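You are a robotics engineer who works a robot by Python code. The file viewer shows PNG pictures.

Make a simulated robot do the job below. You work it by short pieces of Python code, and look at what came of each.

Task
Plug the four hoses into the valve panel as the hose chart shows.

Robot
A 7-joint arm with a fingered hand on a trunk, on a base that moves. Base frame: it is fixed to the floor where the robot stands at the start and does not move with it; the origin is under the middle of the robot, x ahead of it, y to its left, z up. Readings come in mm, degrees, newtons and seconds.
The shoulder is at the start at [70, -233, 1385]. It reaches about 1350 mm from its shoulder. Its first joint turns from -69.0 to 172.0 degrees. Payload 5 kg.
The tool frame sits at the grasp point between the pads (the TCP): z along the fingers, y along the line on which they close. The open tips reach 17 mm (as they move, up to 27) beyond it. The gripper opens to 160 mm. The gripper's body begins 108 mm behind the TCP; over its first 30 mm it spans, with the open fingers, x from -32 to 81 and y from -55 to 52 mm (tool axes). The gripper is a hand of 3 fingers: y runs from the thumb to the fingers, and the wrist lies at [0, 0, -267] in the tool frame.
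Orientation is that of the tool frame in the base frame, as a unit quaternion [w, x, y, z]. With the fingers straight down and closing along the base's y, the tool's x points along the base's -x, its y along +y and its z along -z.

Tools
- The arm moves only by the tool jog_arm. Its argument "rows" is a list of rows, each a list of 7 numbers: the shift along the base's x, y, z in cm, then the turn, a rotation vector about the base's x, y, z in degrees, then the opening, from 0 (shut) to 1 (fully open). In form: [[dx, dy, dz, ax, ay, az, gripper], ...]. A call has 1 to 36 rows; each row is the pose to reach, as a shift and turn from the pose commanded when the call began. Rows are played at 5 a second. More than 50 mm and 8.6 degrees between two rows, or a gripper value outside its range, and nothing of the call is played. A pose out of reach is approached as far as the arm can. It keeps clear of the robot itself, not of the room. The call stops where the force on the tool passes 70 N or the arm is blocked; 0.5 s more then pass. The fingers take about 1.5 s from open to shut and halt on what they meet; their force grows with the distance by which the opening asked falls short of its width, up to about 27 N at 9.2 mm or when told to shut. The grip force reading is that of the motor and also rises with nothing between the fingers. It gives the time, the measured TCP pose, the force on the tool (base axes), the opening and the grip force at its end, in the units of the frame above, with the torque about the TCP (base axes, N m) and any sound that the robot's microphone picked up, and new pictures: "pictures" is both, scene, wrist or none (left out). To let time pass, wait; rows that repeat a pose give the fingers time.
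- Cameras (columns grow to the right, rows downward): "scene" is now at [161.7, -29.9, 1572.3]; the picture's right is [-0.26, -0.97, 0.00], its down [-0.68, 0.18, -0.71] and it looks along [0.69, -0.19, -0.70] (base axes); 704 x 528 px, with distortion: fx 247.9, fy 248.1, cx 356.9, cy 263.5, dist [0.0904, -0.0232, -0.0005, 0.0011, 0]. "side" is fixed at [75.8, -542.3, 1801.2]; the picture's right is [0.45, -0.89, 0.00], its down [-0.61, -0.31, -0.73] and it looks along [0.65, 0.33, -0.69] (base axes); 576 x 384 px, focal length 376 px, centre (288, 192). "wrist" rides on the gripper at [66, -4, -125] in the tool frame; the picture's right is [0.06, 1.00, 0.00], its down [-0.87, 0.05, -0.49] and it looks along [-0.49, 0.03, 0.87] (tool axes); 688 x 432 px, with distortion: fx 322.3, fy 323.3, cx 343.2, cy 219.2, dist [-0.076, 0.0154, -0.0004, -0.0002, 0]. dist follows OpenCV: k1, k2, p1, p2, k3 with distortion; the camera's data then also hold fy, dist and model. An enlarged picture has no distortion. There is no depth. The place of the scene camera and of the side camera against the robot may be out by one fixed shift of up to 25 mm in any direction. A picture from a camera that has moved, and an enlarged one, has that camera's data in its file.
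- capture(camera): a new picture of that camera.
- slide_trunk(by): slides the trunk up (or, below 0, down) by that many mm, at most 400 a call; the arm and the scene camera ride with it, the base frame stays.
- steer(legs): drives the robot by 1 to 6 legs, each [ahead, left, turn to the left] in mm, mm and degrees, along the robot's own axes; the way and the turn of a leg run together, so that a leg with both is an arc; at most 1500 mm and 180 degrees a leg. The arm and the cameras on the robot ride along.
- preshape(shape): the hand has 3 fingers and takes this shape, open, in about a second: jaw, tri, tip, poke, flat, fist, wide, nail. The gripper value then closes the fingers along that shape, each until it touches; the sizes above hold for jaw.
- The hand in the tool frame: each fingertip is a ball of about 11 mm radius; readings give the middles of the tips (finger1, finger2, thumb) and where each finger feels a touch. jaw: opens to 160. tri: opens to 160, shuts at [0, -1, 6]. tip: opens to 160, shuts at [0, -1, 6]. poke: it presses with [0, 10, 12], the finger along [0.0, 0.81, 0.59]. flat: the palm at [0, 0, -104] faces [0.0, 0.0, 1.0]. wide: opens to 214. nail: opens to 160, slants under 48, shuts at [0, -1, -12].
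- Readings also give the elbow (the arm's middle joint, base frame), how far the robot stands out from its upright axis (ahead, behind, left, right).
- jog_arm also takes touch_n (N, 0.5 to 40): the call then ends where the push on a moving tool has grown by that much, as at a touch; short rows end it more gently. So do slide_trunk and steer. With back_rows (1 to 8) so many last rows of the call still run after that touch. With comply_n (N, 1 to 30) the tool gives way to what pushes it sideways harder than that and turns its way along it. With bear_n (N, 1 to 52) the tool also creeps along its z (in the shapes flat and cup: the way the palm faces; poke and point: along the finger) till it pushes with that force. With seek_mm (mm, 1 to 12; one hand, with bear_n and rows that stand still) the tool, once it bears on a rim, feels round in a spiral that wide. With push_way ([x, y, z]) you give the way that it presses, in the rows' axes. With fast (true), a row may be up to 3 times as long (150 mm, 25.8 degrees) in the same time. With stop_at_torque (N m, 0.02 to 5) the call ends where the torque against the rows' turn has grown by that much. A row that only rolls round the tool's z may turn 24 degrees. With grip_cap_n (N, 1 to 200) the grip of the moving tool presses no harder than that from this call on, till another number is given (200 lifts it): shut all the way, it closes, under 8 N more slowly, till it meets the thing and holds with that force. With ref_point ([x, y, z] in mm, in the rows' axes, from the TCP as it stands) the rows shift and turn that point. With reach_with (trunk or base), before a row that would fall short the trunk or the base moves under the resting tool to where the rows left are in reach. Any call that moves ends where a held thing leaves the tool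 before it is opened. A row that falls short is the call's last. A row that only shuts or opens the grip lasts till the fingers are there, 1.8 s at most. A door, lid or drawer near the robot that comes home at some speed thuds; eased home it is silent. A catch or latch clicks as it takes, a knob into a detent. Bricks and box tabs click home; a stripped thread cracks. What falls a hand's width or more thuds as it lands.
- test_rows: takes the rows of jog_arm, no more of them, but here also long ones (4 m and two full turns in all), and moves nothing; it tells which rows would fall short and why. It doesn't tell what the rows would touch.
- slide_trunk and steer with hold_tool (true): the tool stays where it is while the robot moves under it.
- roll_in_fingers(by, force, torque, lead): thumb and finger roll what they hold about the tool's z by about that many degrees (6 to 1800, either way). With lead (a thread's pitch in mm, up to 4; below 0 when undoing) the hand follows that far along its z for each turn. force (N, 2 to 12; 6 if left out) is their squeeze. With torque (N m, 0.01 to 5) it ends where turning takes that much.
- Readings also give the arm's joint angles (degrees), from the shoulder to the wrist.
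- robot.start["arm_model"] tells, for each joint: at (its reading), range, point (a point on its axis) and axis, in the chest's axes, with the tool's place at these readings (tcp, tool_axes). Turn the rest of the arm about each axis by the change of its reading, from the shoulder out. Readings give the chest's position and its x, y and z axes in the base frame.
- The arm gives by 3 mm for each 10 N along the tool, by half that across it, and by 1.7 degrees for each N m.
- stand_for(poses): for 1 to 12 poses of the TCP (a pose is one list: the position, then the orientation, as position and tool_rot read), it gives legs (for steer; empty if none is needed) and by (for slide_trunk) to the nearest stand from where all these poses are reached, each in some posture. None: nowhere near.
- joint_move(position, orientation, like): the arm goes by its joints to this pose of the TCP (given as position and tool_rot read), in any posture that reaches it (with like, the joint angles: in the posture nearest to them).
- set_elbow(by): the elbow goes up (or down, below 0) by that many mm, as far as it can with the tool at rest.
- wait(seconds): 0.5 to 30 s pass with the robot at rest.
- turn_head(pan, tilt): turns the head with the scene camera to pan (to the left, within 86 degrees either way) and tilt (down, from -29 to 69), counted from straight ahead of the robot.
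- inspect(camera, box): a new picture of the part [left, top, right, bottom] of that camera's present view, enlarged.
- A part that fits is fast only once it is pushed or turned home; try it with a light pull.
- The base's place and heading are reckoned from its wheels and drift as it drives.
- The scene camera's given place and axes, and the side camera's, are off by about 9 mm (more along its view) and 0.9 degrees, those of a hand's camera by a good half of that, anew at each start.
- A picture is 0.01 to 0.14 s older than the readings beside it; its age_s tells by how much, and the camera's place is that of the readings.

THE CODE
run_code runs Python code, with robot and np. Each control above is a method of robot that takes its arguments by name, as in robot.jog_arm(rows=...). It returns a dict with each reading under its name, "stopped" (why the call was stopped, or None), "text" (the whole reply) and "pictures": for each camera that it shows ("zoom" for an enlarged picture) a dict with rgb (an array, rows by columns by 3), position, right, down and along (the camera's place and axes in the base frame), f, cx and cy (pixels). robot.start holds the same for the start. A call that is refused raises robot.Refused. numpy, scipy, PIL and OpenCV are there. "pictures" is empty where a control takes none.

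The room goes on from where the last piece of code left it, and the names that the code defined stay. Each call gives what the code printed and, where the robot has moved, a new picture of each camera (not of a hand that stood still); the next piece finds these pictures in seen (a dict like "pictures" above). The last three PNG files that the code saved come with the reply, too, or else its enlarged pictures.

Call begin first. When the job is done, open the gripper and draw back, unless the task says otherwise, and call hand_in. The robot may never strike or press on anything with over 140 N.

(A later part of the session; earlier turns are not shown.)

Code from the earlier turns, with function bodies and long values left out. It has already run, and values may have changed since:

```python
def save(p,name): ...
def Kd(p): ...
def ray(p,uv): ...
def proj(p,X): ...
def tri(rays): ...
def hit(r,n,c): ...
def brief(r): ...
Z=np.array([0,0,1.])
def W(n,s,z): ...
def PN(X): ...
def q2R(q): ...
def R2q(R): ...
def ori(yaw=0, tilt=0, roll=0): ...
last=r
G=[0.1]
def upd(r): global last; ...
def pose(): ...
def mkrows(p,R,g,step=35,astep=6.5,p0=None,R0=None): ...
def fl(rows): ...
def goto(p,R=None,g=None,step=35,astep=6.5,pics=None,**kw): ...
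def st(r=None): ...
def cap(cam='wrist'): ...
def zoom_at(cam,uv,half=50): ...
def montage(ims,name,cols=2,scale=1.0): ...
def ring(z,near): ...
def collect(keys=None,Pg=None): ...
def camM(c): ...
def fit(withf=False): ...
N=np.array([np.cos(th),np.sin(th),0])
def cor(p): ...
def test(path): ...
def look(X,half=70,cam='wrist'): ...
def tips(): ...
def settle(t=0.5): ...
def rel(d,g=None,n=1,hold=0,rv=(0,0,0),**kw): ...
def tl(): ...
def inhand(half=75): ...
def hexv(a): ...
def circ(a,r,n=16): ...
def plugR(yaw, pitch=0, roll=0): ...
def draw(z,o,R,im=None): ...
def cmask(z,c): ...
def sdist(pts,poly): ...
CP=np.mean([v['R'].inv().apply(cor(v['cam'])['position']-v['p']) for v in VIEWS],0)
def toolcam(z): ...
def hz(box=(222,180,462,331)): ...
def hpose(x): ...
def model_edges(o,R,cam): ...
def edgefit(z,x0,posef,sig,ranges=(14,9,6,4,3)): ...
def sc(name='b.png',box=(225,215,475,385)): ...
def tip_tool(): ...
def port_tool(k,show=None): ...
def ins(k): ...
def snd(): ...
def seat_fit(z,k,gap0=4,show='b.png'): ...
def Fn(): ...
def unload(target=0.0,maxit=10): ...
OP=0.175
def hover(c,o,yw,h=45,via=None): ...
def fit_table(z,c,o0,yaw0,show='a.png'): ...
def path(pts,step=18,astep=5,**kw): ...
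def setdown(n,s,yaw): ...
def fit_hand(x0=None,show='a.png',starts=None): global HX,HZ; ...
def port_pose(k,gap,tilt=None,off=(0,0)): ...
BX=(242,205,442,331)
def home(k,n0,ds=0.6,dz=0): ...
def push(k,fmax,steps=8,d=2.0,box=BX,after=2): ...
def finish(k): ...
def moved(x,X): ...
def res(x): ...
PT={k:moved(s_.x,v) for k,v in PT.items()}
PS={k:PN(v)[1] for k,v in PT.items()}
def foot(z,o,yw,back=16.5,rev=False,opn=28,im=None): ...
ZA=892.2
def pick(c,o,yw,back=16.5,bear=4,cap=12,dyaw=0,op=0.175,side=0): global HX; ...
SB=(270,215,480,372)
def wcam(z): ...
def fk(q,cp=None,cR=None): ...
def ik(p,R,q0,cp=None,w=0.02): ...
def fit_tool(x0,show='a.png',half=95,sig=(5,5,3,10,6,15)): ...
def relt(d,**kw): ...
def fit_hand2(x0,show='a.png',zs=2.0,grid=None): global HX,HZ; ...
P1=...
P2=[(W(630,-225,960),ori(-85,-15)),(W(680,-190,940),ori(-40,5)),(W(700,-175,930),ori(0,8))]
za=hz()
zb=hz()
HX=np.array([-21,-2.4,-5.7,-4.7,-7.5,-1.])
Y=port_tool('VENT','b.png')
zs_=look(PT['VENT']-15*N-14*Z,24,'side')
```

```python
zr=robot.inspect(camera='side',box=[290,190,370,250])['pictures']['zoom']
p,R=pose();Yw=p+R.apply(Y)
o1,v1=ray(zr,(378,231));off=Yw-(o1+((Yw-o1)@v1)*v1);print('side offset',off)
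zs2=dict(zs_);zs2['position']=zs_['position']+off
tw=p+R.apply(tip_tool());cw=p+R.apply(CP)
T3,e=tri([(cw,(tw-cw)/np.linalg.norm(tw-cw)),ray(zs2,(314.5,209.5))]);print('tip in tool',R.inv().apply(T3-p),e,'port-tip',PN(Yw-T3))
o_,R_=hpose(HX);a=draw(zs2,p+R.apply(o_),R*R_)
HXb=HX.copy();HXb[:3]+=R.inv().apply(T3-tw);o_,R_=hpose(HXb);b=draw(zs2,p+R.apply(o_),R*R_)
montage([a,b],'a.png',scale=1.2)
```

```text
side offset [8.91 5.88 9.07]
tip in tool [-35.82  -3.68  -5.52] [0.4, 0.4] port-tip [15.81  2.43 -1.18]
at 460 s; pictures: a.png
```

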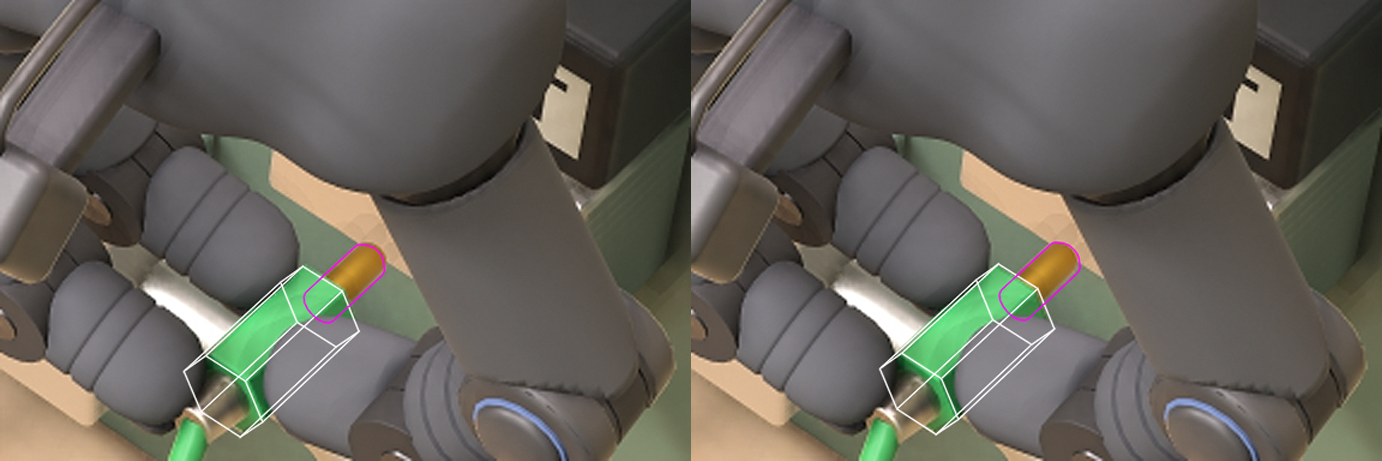

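```python
HX=(HX+HXb)/2
rel((11,2.4,-1.7),n=5,touch_n=2);settle();st();ins('VENT');za=hz(BX)
rel((10,0,0),n=10,touch_n=2);settle();st();ins('VENT');tl();zb=hz(BX)
montage([za['rgb'],zb['rgb']],'a.png')
```

```text
t 461.8 nsz [ 772.61 -152.39 1050.6 ] F(nsz) [-0.09 -0.09 -0.82] T [0.02, -0.01, -0.01] w 3.8 gf 8.5 q [-50.3, 133.4, 3.8, 99.6, -28.0, 10.8, 54.4] elb [364.1, -372.5, 1735.7] None
tip rel port [-5.84  0.13  0.21]
STOP stopped in row 10: the force on the tool changed by as much as was asked; the commanded pose now lies on the row's line, as far along as the tool got
t 464.8 nsz [ 780.82 -152.7  1051.9 ] F(nsz) [-0.28  0.2  -0.44] T [0.0, -0.03, 0.0] w 3.8 gf 8.5 q [-50.8, 133.7, 4.2, 98.5, -28.0, 11.5, 54.2] elb [365.0, -370.4, 1737.3] None
tip rel port [ 2.38 -0.19  1.51]
['fingertips: [[14.9, 10.5, -11.3], [-14.5, 11.8, -10.7], [0.0, -18.3, -12.2]]', 'touch: [[13.2, 3.7, -7.5], [-13.7, 3.6, -2.8], [-2.2, -8.8, -6.3]]']
at 465 s; pictures: scene, wrist, side, a.png
```

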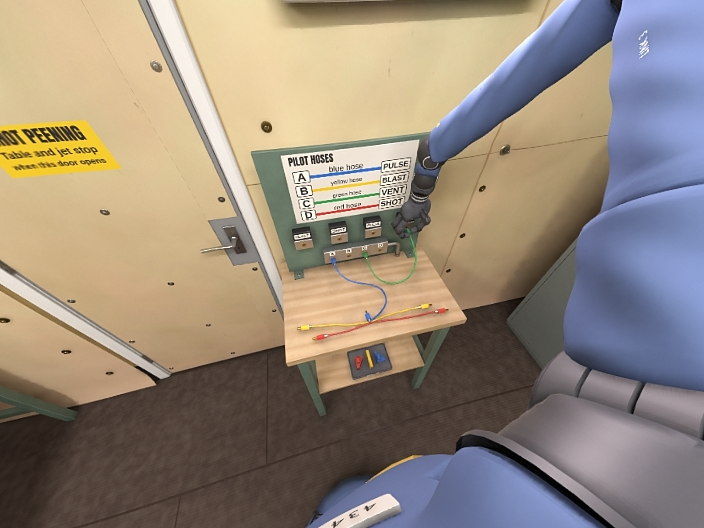

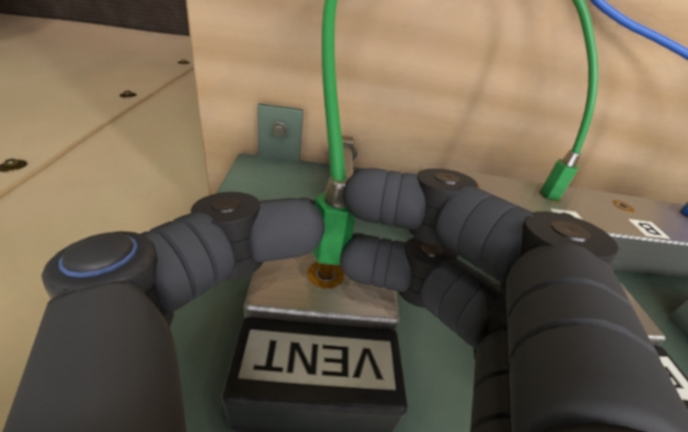

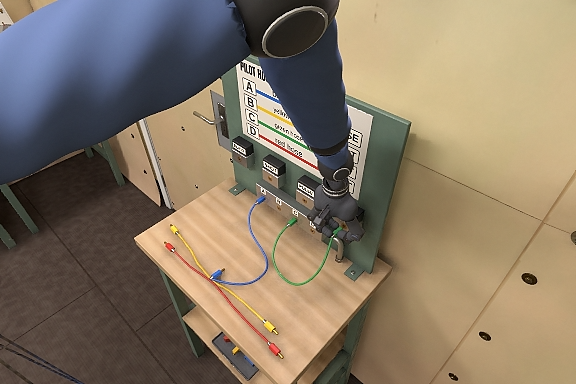

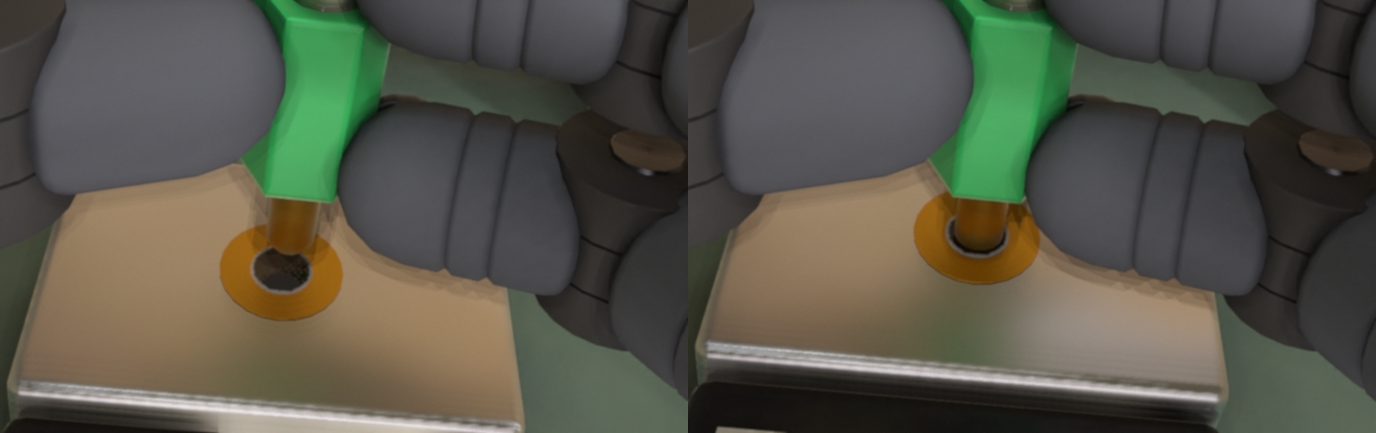

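```python
push('VENT',11,steps=8,d=2)
```

```text
n 781.7 s -151.7 z 1050.5 F [-1.34 -0.67  0.23] T [-0.01, -0.02, -0.01] w 3.8 ['touch: [[13.8, 3.9, -8.7], [-13.8, 3.1, -2.8], [-1.1, -9.4, -5.9]]']
n 783.9 s -150.7 z 1049.7 F [-4.16 -0.71  0.58] T [0.02, -0.07, -0.05] w 3.8 ['touch: [[13.5, 4.1, -6.8], [-13.5, 4.5, -3.3], [-3.3, -8.8, -5.5]]']
n 786.6 s -153.0 z 1050.9 F [-3.88 -0.14  0.11] T [-0.01, -0.03, -0.03] w 3.6 ['touch: [[13.1, 3.6, -7.6], [-13.8, 3.7, -2.8], [-3.7, -9.4, -5.7]]']
n 786.6 s -152.2 z 1051.3 F [-4.27 -0.16 -0.54] T [-0.01, -0.04, 0.01] w 3.6 ['touch: [[13.1, 4.1, -5.6], [-14.9, 4.2, -3.1], [-2.5, -9.3, -5.8]]']
n 788.5 s -153.8 z 1051.6 F [-8.39  0.66  0.27] T [-0.02, -0.01, 0.01] w 3.6 ['touch: [[12.6, 4.4, -5.7], [-15.5, 4.2, -2.9], [-2.7, -8.5, -4.4]]']
n 789.1 s -152.5 z 1050.8 F [-11.22  -0.34   0.43] T [-0.01, -0.01, -0.02] w 3.6 ['touch: [[11.5, 3.5, -4.6], [-14.7, 3.9, -2.0], [-3.2, -9.4, -5.1]]']
at 470 s; pictures: scene, wrist, side, a.png
```

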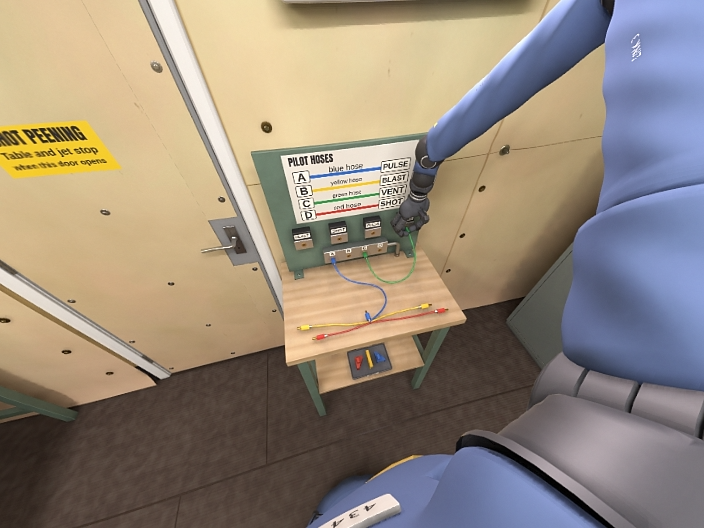

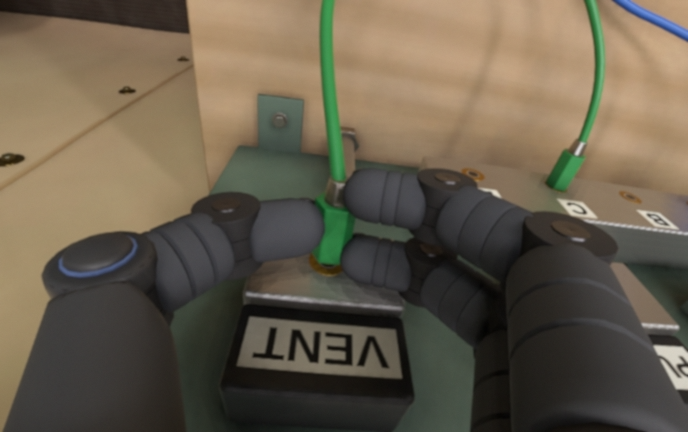

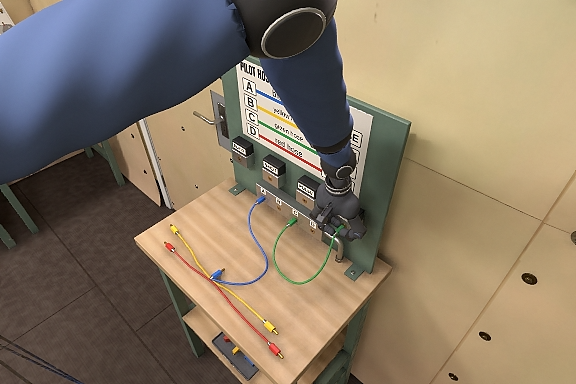

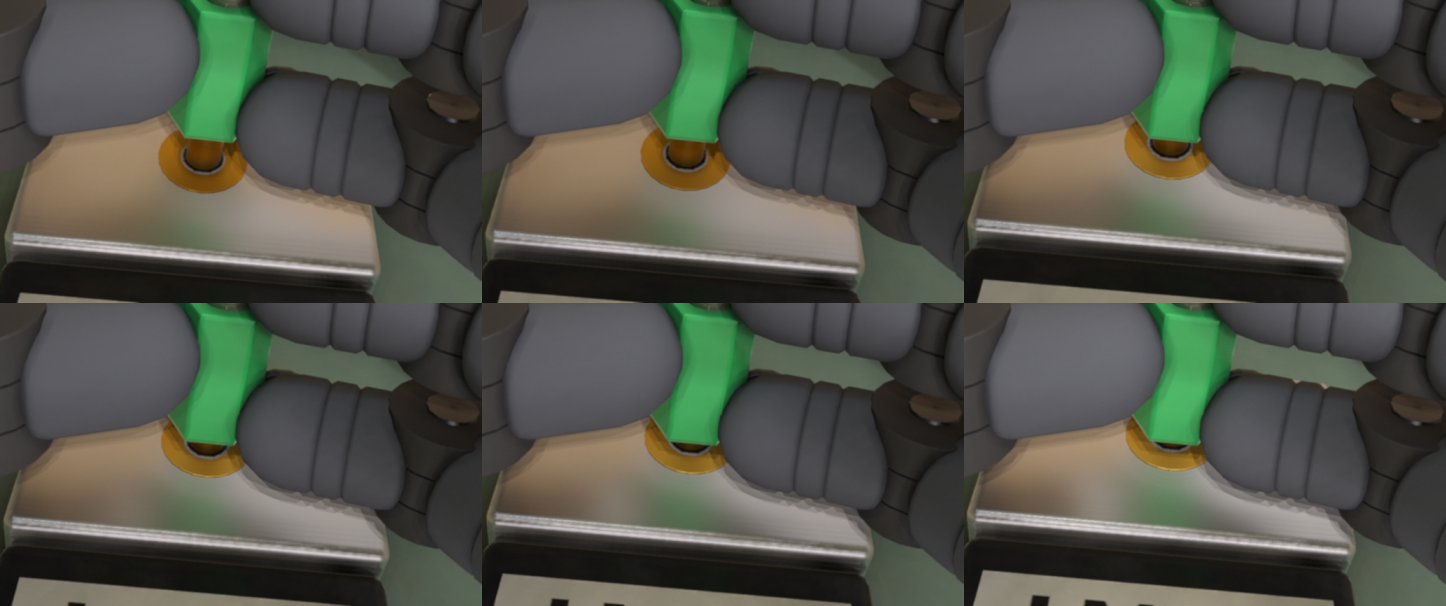

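```python
def release_partial():
    rel((-2.5,0,0),n=2,hold=2);st();za=hz(BX)
    rel((0,0,0),g=0.165,hold=3);snd();settle(1);st();tl()
    montage([za['rgb'],hz(BX)['rgb']],'c.png')
def home(k,n0,ds=0.6,dz=0,fmax=34):
    rel((-5,0,0),n=2)
    goto(W(n0,PS[k]+ds,PT[k][2]-15.7+dz),ori(0,4),step=5,astep=2);settle();st();z0=hz()
    rel((0,0,0),g=0,hold=3,grip_cap_n=10);settle();st();tl();z1=hz()
    montage([z0['rgb'],z1['rgb']],'b.png')
    return push(k,fmax,steps=12,d=2.2)
release_partial()
home('VENT',775.5)
```

```text
t 471.1 nsz [ 789.02 -152.6  1050.9 ] F(nsz) [-4.72  0.07  0.11] T [-0.01, 0.03, -0.02] w 3.2 gf 12.0 q [-51.6, 134.0, 4.8, 97.2, -28.0, 12.3, 54.1] elb [370.1, -369.3, 1733.5] None
t 474.1 nsz [ 789.16 -152.36 1050.9 ] F(nsz) [ 0.06 -0.04  0.06] T [0.02, -0.03, -0.02] w 26.6 gf 0.0 q [-51.5, 133.9, 4.7, 97.3, -28.0, 12.2, 54.1] elb [371.7, -367.0, 1733.0] None
['fingertips: [[14.8, 22.8, -11.9], [-14.7, 23.8, -12.0], [-0.1, -24.9, -13.5]]']
t 476.8 nsz [ 775.27 -154.74 1045.2 ] F(nsz) [0.08 0.2  0.02] T [0.0, 0.01, 0.02] w 26.6 gf 0.0 q [-52.6, 134.1, 5.7, 96.5, -30.6, 15.4, 58.6] elb [375.7, -363.4, 1731.5] None
t 479.2 nsz [ 775.08 -154.79 1045.5 ] F(nsz) [-0.86 -0.1   0.78] T [0.0, 0.02, -0.01] w 5.4 gf 8.9 q [-52.6, 134.1, 5.7, 96.5, -30.5, 15.4, 58.5] elb [376.0, -365.9, 1732.3] None
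['fingertips: [[14.6, 7.1, -13.1], [-14.6, 16.6, -11.2], [0.2, -16.0, -13.4]]', 'touch: [-, [-15.2, 8.4, -9.7], [-6.3, -9.1, -11.0]]']
n 775.3 s -154.8 z 1045.5 F [-4.49 -0.21  1.18] T [0.04, -0.09, 0.03] w 4.2 ['touch: [-, [-15.7, 9.4, -10.1], [-6.3, -7.4, -10.7]]']
n 775.1 s -154.5 z 1045.1 F [-9.78  0.85  0.42] T [-0.04, -0.13, 0.05] w 4.3 ['touch: [-, [-14.7, 8.4, -10.2], [-6.3, -8.4, -11.1]]']
n 776.9 s -153.8 z 1045.7 F [-13.58   0.88   0.8 ] T [-0.09, -0.15, 0.01] w 4.3 ['touch: [-, [-15.0, 9.9, -9.5], [-5.5, -8.4, -10.4]]']
n 780.1 s -154.1 z 1044.6 F [-11.56   0.19   0.44] T [-0.01, -0.14, 0.05] w 4.3 ['touch: [-, [-16.0, 10.4, -10.8], [-5.2, -7.8, -11.6]]', 'heard: snap']
n 780.3 s -154.2 z 1044.3 F [-14.54  -0.02   1.69] T [-0.02, -0.16, 0.08] w 4.6 ['touch: [-, [-14.8, 10.0, -10.3], [-4.9, -8.1, -10.7]]']
n 780.6 s -154.1 z 1044.7 F [-18.24  -1.27   1.08] T [-0.06, -0.21, 0.03] w 4.6 ['touch: [-, [-14.5, 9.6, -10.1], [-5.5, -8.0, -11.5]]']
at 485 s; pictures: scene, wrist, side, c.png, b.png, a.png
```

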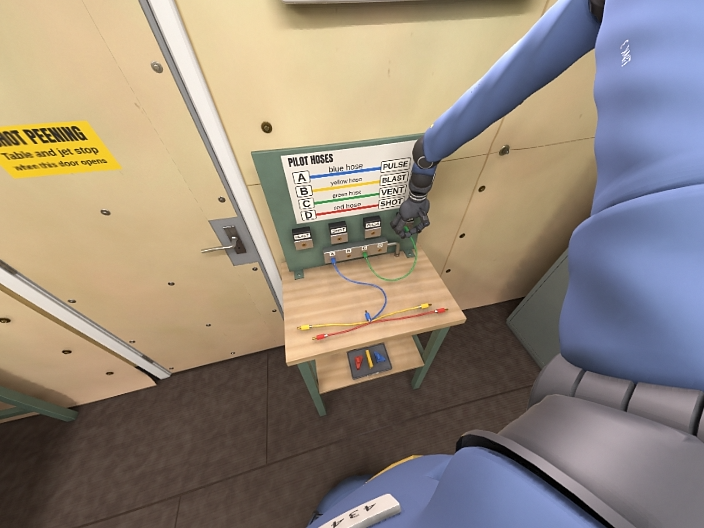

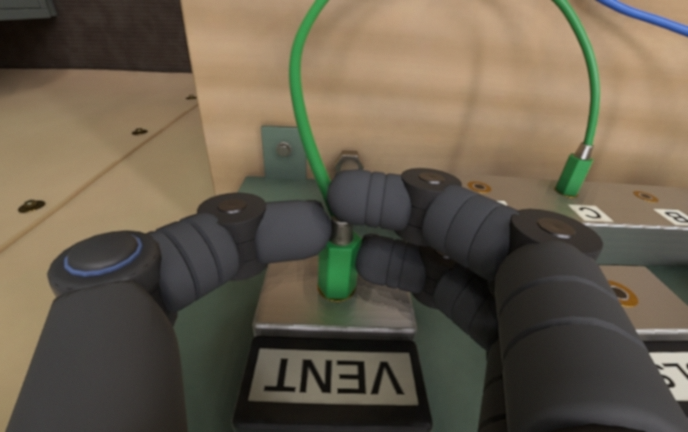

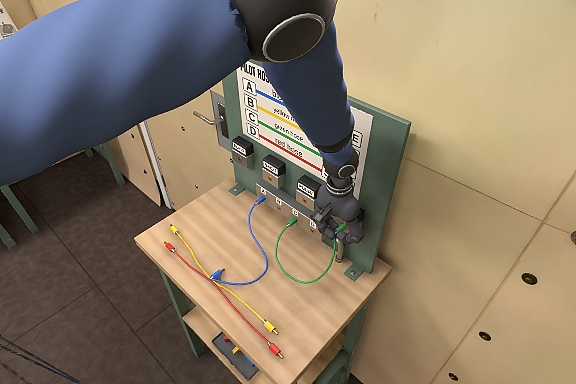

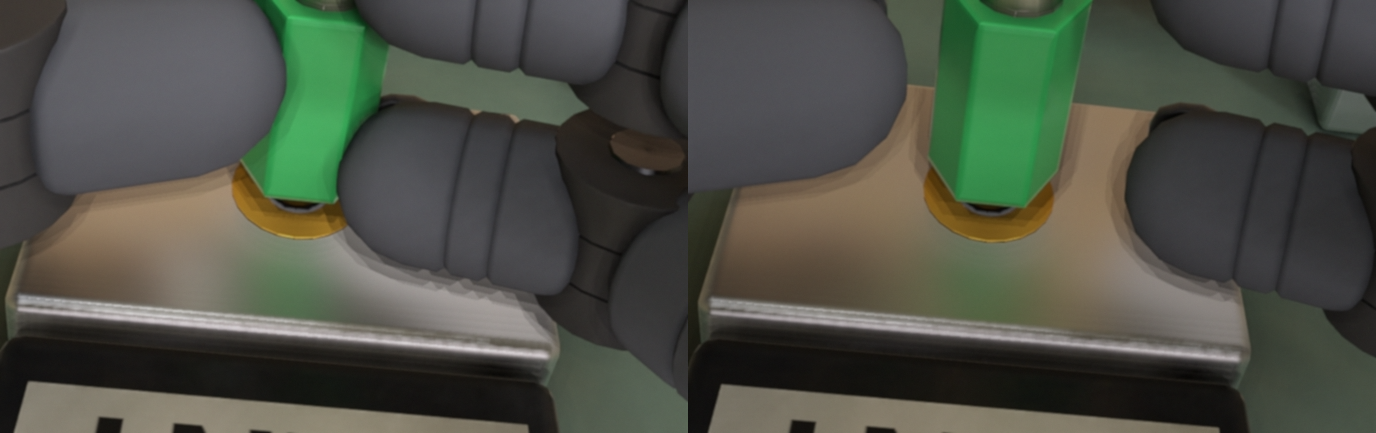

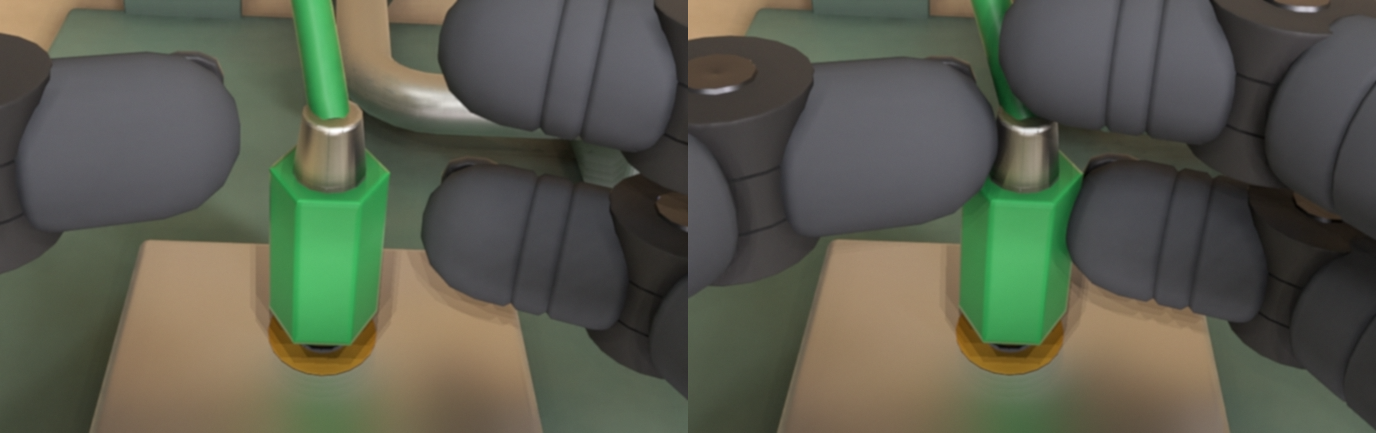

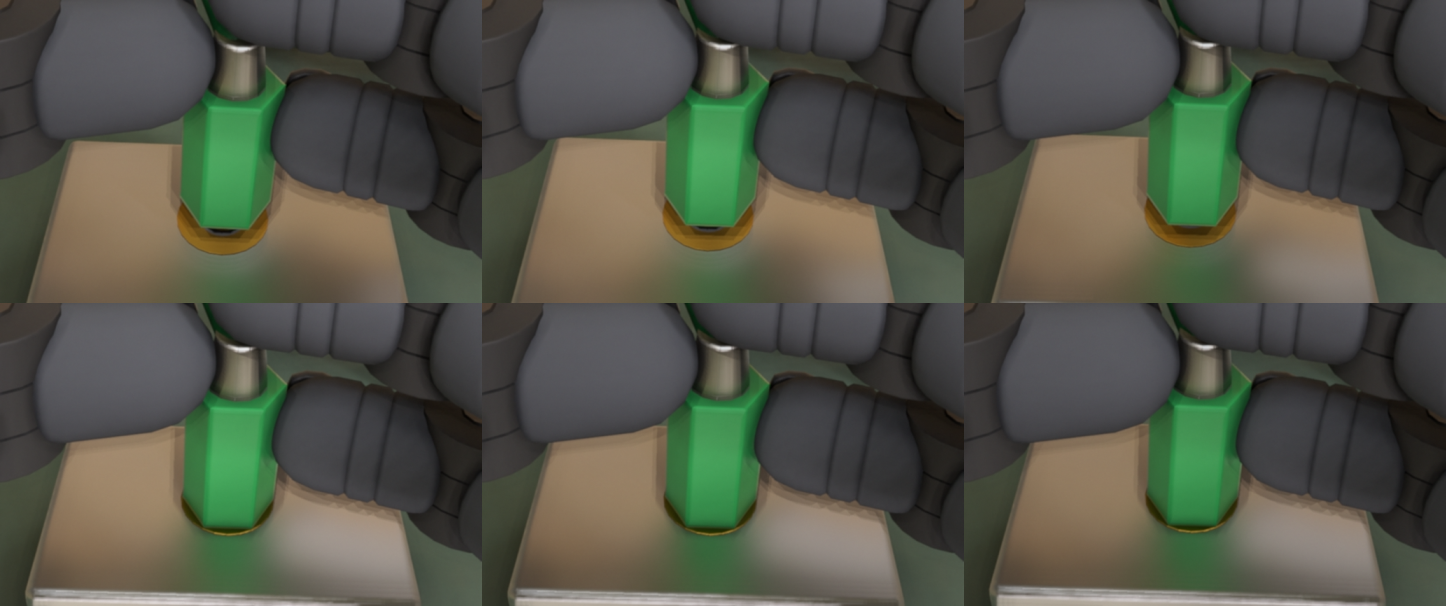

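```python
def unload(target=0.0,maxit=12):
    for i in range(maxit):
        f=Fn()[0]
        if f>target-0.8: break
        rel((-min(3,max(0.6,(target-f)*0.22)),0,0),n=2,hold=2);snd()
    st()
finish('VENT')
goto(W(600,-60,1140),ori(0,0),step=25);st()
q_,e_=ik(W(580,100,1120),ori(0,0),np.array([104,55,-118,122,-70,-5,78.]));print(q_,e_)
sc('b.png',SB)
```

```text
t 490.4 nsz [ 777.09 -153.48 1046.5 ] F(nsz) [ 3.04 -0.16  0.46] T [-0.01, 0.05, 0.05] w 3.6 gf 9.3 q [-52.7, 134.2, 5.9, 96.1, -30.8, 15.8, 58.4] elb [377.7, -365.4, 1729.1] None
t 496.1 nsz [ 773.22 -153.77 1070.4 ] F(nsz) [-0.21 -0.04  0.16] T [0.0, -0.02, 0.01] w 24.4 gf 0.0 q [-49.7, 134.0, 5.2, 97.4, -32.2, 16.5, 58.2] elb [362.8, -366.3, 1746.0] None
t 499.1 nsz [ 601.32  -59.3  1138.9 ] F(nsz) [0.01 0.32 0.6 ] T [-0.03, -0.04, 0.0] w 24.4 gf 0.1 q [-36.1, 132.5, 6.1, 122.1, -42.2, 10.4, 69.7] elb [296.4, -375.4, 1806.8] None
[ 106.52   55.69 -117.44  122.49  -73.78    0.51   80.85] 0.0006642053003894314
at 499 s; pictures: scene, wrist, side, a.png, b.png
```

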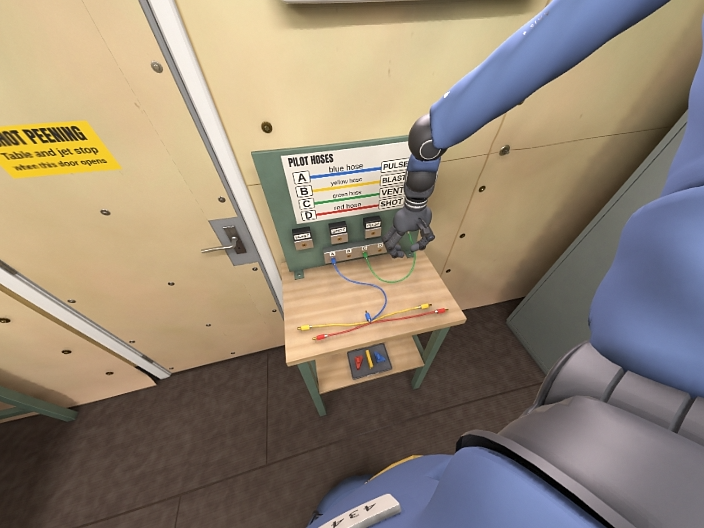

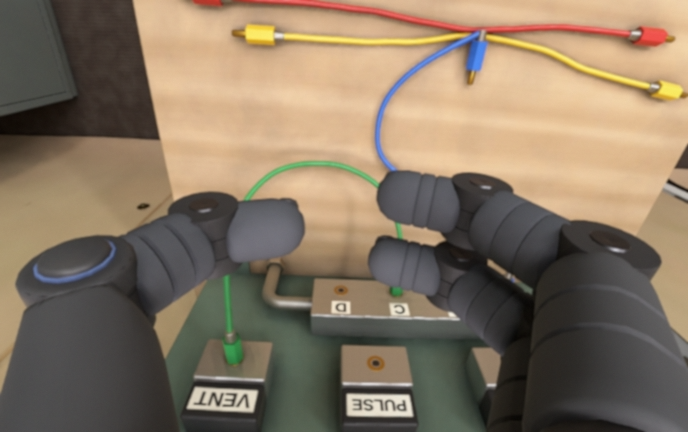

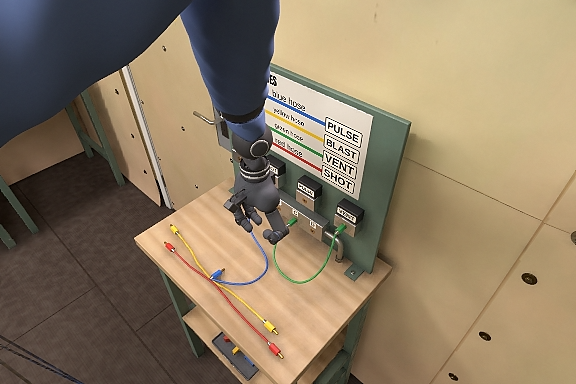

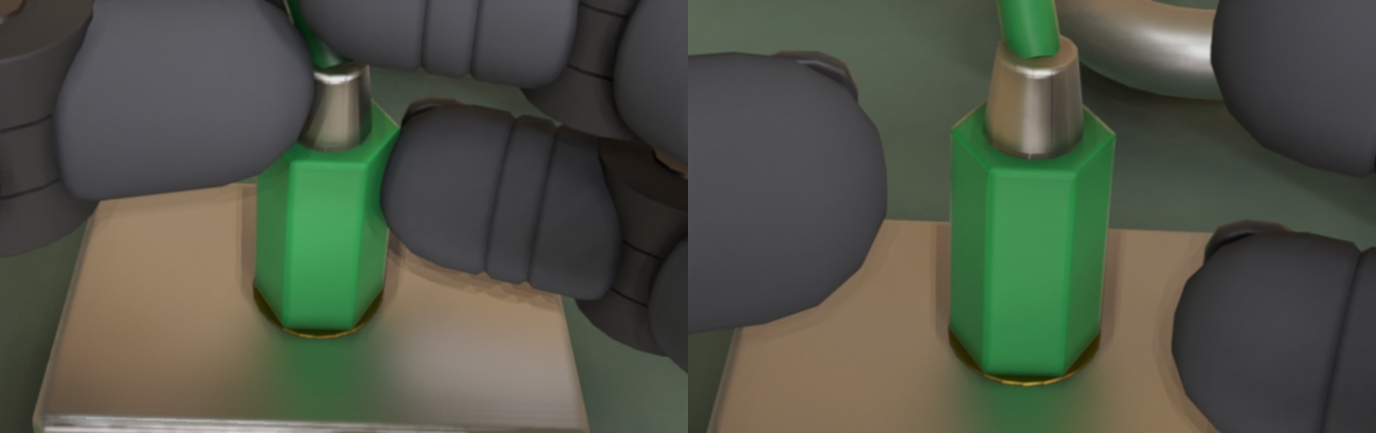

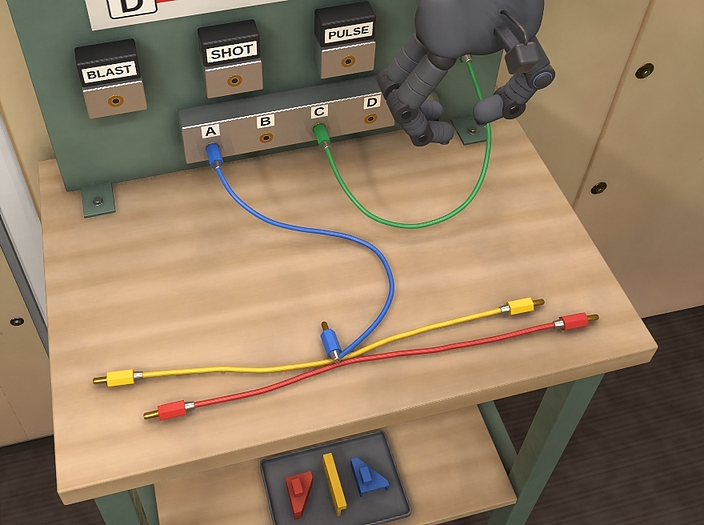

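```python
goto(W(560,90,1000),ori(0,0),g=0.5,step=25);settle();st()
z=look(W(520,85,892),80);save(z,'a.png')
z=robot.inspect(camera='side',box=[198,258,243,288])['pictures']['zoom'];save(z,'b.png')
G[0]=OP
test([(W(560,280,1030),ori(80,0)),(W(560,290,880),ori(80,0)),(W(540,150,1080),ori(60,0)),(W(700,250,1060),ori(0,5)),(W(790,266,1045),ori(0,5)),(W(566,-77,1000),ori(-60,0)),(W(566,-77,880),ori(-122,0)),(W(700,60,1050),ori(0,5)),(W(790,91,940),ori(0,5))])
```

```text
t 501.9 nsz [ 558.78   89.85 1000.  ] F(nsz) [ 0.22 -0.34  0.14] T [0.02, 0.01, 0.01] w 79.8 gf 0.1 q [-61.7, 141.2, 22.9, 122.6, -38.1, -4.0, 84.9] elb [447.7, -306.5, 1699.5] None
would fall short: row 1, 2, 3, 4, 5, 6, 7, 8, 9 (row 1: joint 1, 2 at its end (1 is at the shoulder); short by 87.0 mm and 36.0 degrees; another posture of the arm reaches the last pose; with reach_with the robot looks for a place from which the rows are in reach)
fingertips at the last pose, as now bent (base frame): [[784.0, -82.0, 933.0], [813.0, -91.0, 935.0], [770.0, -185.0, 935.0]]
at 502 s; pictures: scene, wrist, side, a.png, b.png
```

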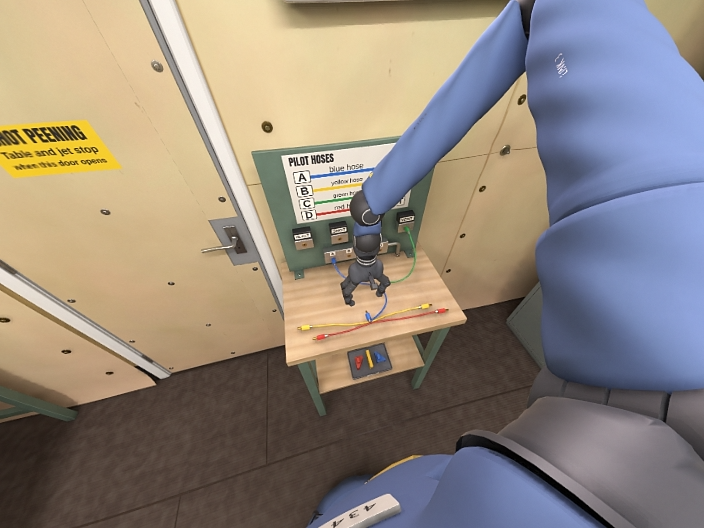

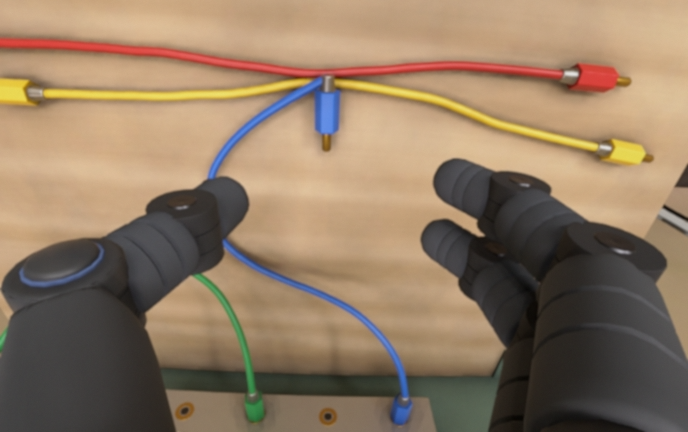

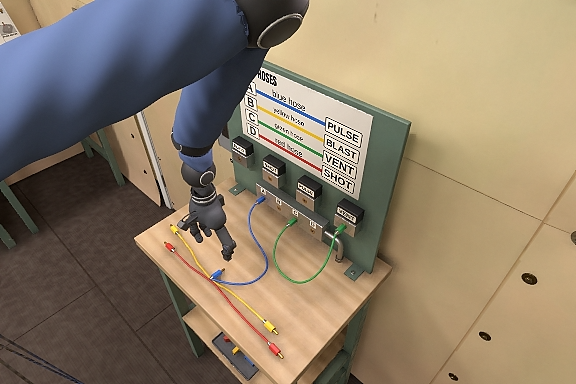

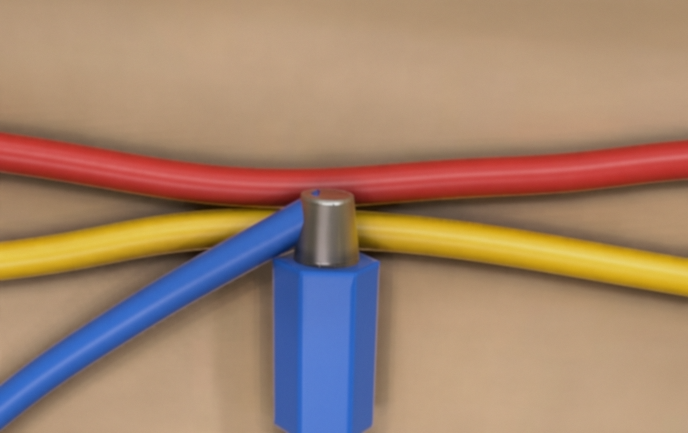

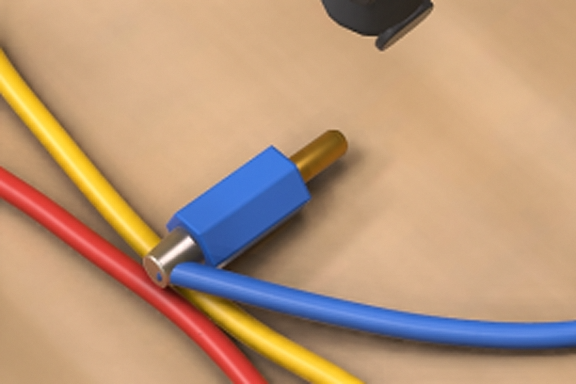

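```python
goto(W(540,0,1100),ori(0,0),g=OP,step=25);goto(W(480,-280,1100),ori(0,0),step=25);st()
upd(robot.set_elbow(by=-220));st()
q0=np.array(last['joint angles']);p,R=pose()
q1,e=ik(p,R,np.array([92,90,-115,115,-68,-8,40.]));print(q1,e)
for t in np.linspace(0,1,6):
    a,b,pts=fk(q0+(q1-q0)*t);print(PN(a).round(0),PN(pts[3]).round(0),PN(pts[5]).round(0))
```

```text
t 506.4 nsz [ 482.41 -280.31 1099.8 ] F(nsz) [-0.08 -0.44  0.1 ] T [0.02, 0.01, -0.01] w 27.6 gf 0.1 q [-4.8, 119.4, -34.0, 123.9, -42.6, 5.3, 44.1] elb [94.2, -464.5, 1773.4] None
t 511.0 nsz [ 482.18 -280.58 1099.4 ] F(nsz) [ 0.5  -0.27 -0.3 ] T [-0.03, 0.04, -0.02] w 27.6 gf 0.2 q [61.8, 100.4, -73.0, 122.5, -78.6, -2.1, 38.5] elb [-12.0, -524.8, 1550.7] None
[ 86.62  99.33 -93.92 121.41 -84.    -3.68  37.72] 0.010761938752570652
[ 478. -280. 1102.] [ 134. -515. 1549.] [ 477. -279. 1369.]
[ 478. -281. 1101.] [ 132. -516. 1540.] [ 477. -280. 1368.]
[ 478. -282. 1101.] [ 131. -517. 1532.] [ 478. -281. 1368.]
[ 479. -282. 1100.] [ 131. -517. 1524.] [ 479. -281. 1367.]
[ 481. -281. 1100.] [ 132. -517. 1516.] [ 481. -280. 1366.]
[ 482. -281. 1099.] [ 133. -517. 1508.] [ 483. -280. 1366.]
at 511 s; pictures: scene, wrist, side
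```

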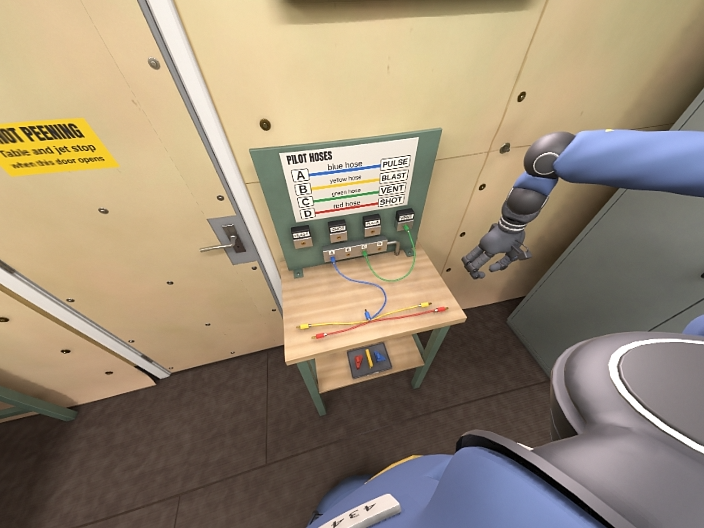

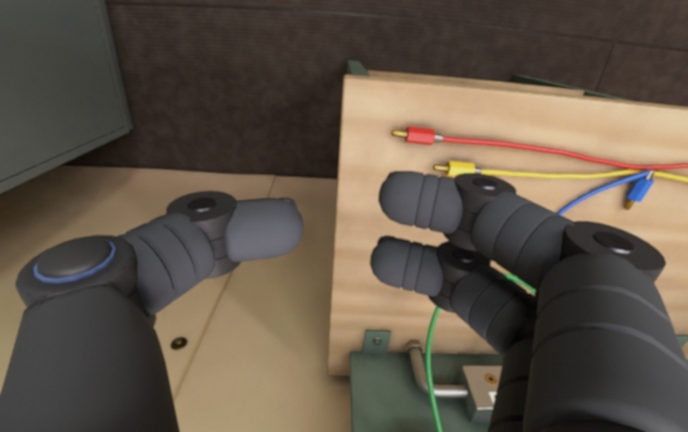

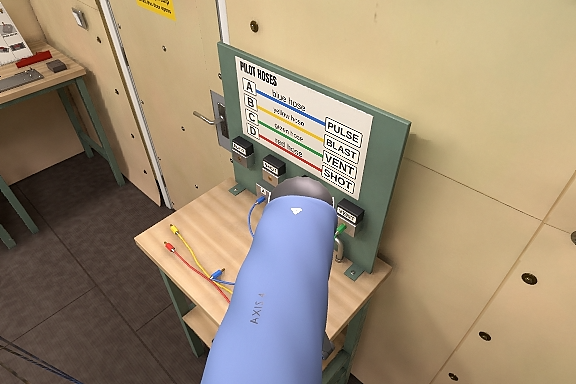

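```python
goto(W(540,-100,1060),ori(0,0),step=25);st()
goto(W(560,200,1040),ori(40,0),step=30);st()
test([(W(560,280,1030),ori(80,0)),(W(560,290,880),ori(80,0)),(W(540,150,1080),ori(60,0)),(W(700,250,1060),ori(0,5)),(W(790,266,1045),ori(0,5)),(W(566,-77,1000),ori(-60,0)),(W(566,-77,880),ori(-122,0)),(W(700,60,1050),ori(0,5)),(W(790,91,940),ori(0,5))])
o,yw=hover('y',W(575,322,ZA),82)
```

```text
t 513.7 nsz [ 539.92  -99.18 1060.1 ] F(nsz) [ 0.54 -0.05 -0.3 ] T [0.02, 0.0, -0.01] w 27.7 gf 0.0 q [69.6, 80.3, -79.2, 124.1, -84.2, -8.5, 59.4] elb [166.9, -512.4, 1472.5] None
t 516.4 nsz [ 559.22  198.41 1038.9 ] F(nsz) [-1.07  0.1   0.7 ] T [0.0, 0.01, 0.03] w 27.7 gf 0.1 q [89.1, 46.0, -107.5, 118.9, -74.7, -9.6, 48.3] elb [456.5, -345.2, 1522.0] None
every row is in reach
fingertips at the last pose, as now bent (base frame): [[776.0, -105.0, 951.0], [804.0, -114.0, 954.0], [776.0, -158.0, 954.0]]
t 520.4 nsz [572.35 300.25 936.  ] F(nsz) [ 0.14 -0.05  0.02] T [-0.02, -0.01, 0.02] w 27.6 gf 0.1 q [85.6, 32.6, -115.0, 107.1, -64.6, -11.7, 6.6] elb [529.2, -237.1, 1487.5] None
plug y front [556.12 329.77 892.2 ] yaw 83.4 roll 2.1 res 0.49 n 91
at 520 s; pictures: scene, wrist, side, a.png
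```

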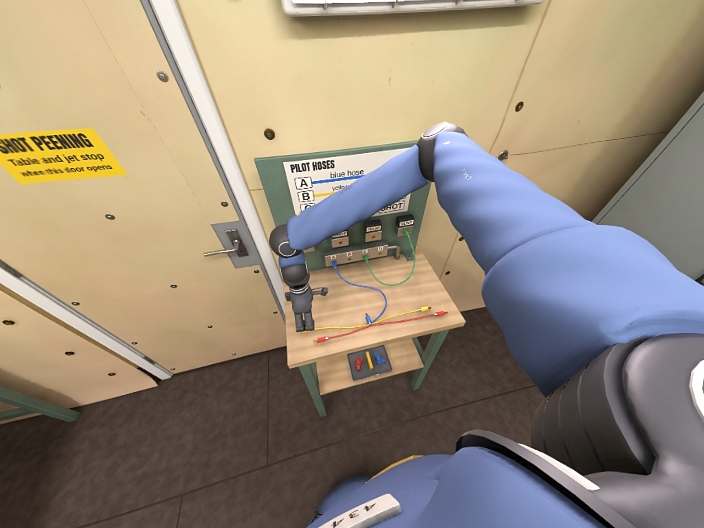

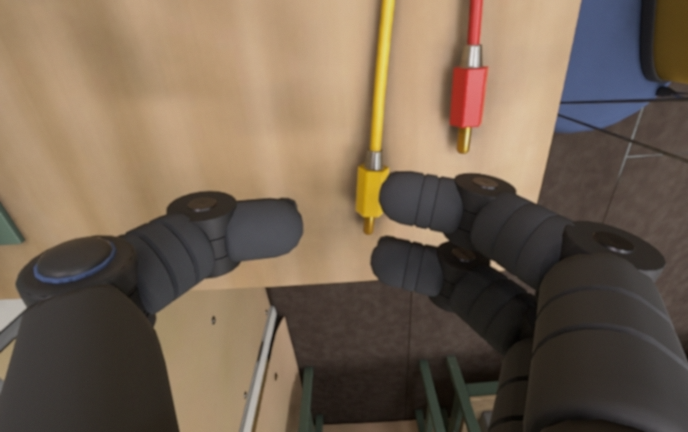

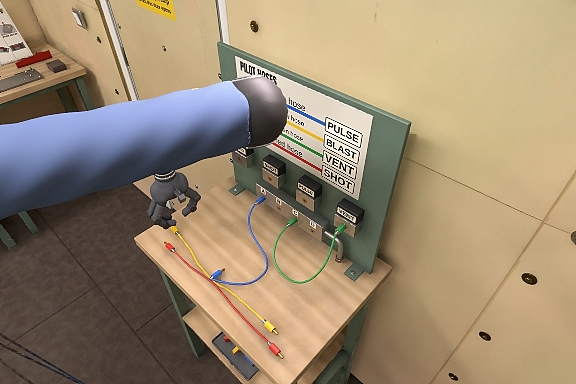

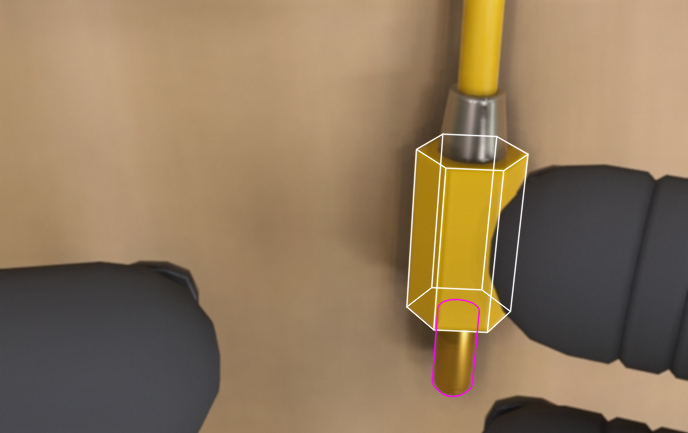

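```python
def pick(c,o,yw,back=17,bear=4,cap=12,dyaw=0,op=0.165,side=0):
    global HX
    tgt=o+plugR(yw).apply([-back,side,0]);Rh=ori(yw+dyaw,0)
    goto(np.r_[tgt[:2],max(pose()[0][2],925)],Rh,g=op,step=15)
    goto(np.r_[tgt[:2],904],Rh,g=op,step=15);settle()
    p,R=pose();zw=wcam(hz((202,130,482,306)))
    o2,y2=fit_table(zw,c,o,yw,None);im0=draw(zw,o2,plugR(y2))
    print('close fit shift',PN(o2-o),y2-yw)
    if np.linalg.norm(o2-o)<4: tgt=o2+plugR(yw).apply([-back,side,0])
    else: montage([im0],'a.png');print('shift large');return False
    d=PN(np.r_[tgt[:2]-p[:2],0]);rel((d[0],d[1],-8),n=2,touch_n=3)
    rel((0,0,-20),n=10,touch_n=2);st();tl();im1=hz((202,130,482,306))['rgb']
    if last['position'][2]>883: 
        print('stopped high');montage([im0,im1],'a.png');return False
    rel((0,0,0),hold=2,bear_n=bear)
    rel((0,0,0),g=0,hold=3,bear_n=bear,grip_cap_n=5);settle();st();tl()
    if last['grip_width']<5: print('missed');montage([im0,im1,hz()['rgb']],'a.png');return False
    rel((0,0,10),n=2);settle(1);tl()
    rel((0,0,0),hold=3,grip_cap_n=cap);settle(1.5);st();tl();snd()
    fit_hand2([-back,0,-14,0,-3,3],show=None,zs=0.7,grid=[(a,b,0,c_) for a in(0,2,-2) for b in(0,-4,4) for c_ in(0,10)]);montage([im0,im1,HZ['rgb'],draw(HZ,*hpose(HX))],'a.png');return True
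pick('y',o,yw)
```

```text
plug y front [555.15 328.21 892.2 ] yaw 83.7 roll 1.3 res 0.52 n 110
close fit shift [-0.97 -1.57  0.  ] 0.28448271733817876
STOP stopped in row 10: the force on the tool changed by as much as was asked; the commanded pose now lies on the row's line, as far along as the tool got
t 526.3 nsz [552.84 313.21 878.2 ] F(nsz) [ 0.6  -0.97  0.9 ] T [0.02, -0.03, 0.01] w 27.1 gf 0.1 q [80.7, 30.0, -116.3, 103.9, -61.4, -15.4, 4.5] elb [533.4, -218.8, 1446.5] stopped in row 10: the force on the tool changed by as much as was asked; the commanded pose now lies on the row's line, as far along as the tool got
['fingertips: [[15.1, 23.9, -11.5], [-15.0, 24.4, -11.9], [-0.5, -24.5, -12.6]]', 'touch: [-, -, [-0.2, -25.2, -0.8]]']
t 529.2 nsz [551.74 311.64 878.4 ] F(nsz) [-0.3   0.06  3.75] T [0.02, 0.07, 0.02] w 14.3 gf 5.1 q [80.6, 30.0, -116.3, 103.8, -61.4, -15.3, 4.4] elb [533.3, -217.9, 1446.2] None
['fingertips: [[14.7, 16.5, -12.2], [-15.6, 17.1, -12.1], [0.2, -19.5, -14.0]]', 'touch: [[13.8, 11.7, -5.6], [-15.1, 12.6, -4.3], [0.4, -9.6, -9.9]]']
['fingertips: [[14.7, 16.5, -12.2], [-15.1, 16.0, -12.1], [0.6, -18.4, -12.3]]', 'touch: [[12.1, 8.5, -8.9], [-15.4, 7.1, -8.8], [0.2, -10.7, -7.9]]']
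t 533.9 nsz [553.01 310.14 886.7 ] F(nsz) [ 0.02  0.3  -0.08] T [0.01, -0.03, 0.0] w 10.5 gf 11.9 q [81.1, 30.3, -116.0, 104.5, -62.0, -15.2, 4.9] elb [532.4, -221.9, 1452.2] None
['fingertips: [[15.0, 14.7, -12.2], [-15.3, 15.3, -12.0], [0.2, -17.5, -12.8]]', 'touch: [[13.6, 7.6, -8.5], [-14.7, 6.8, -10.1], [0.1, -10.6, -9.0]]']
[-16.41  -0.64 -13.97  -1.2    1.09   2.45] 0.53 78
[-16.43  -0.7  -13.94  -0.73   0.77   1.4 ] 0.54 78
[-16.45  -0.63 -13.92  -1.26   1.13   2.65] 0.54 78
[-16.41  -0.69 -13.95  -0.64   0.73   1.13] 0.56 78
tip [-32.41  -0.97 -14.28]
at 534 s; pictures: scene, wrist, side, a.png
```

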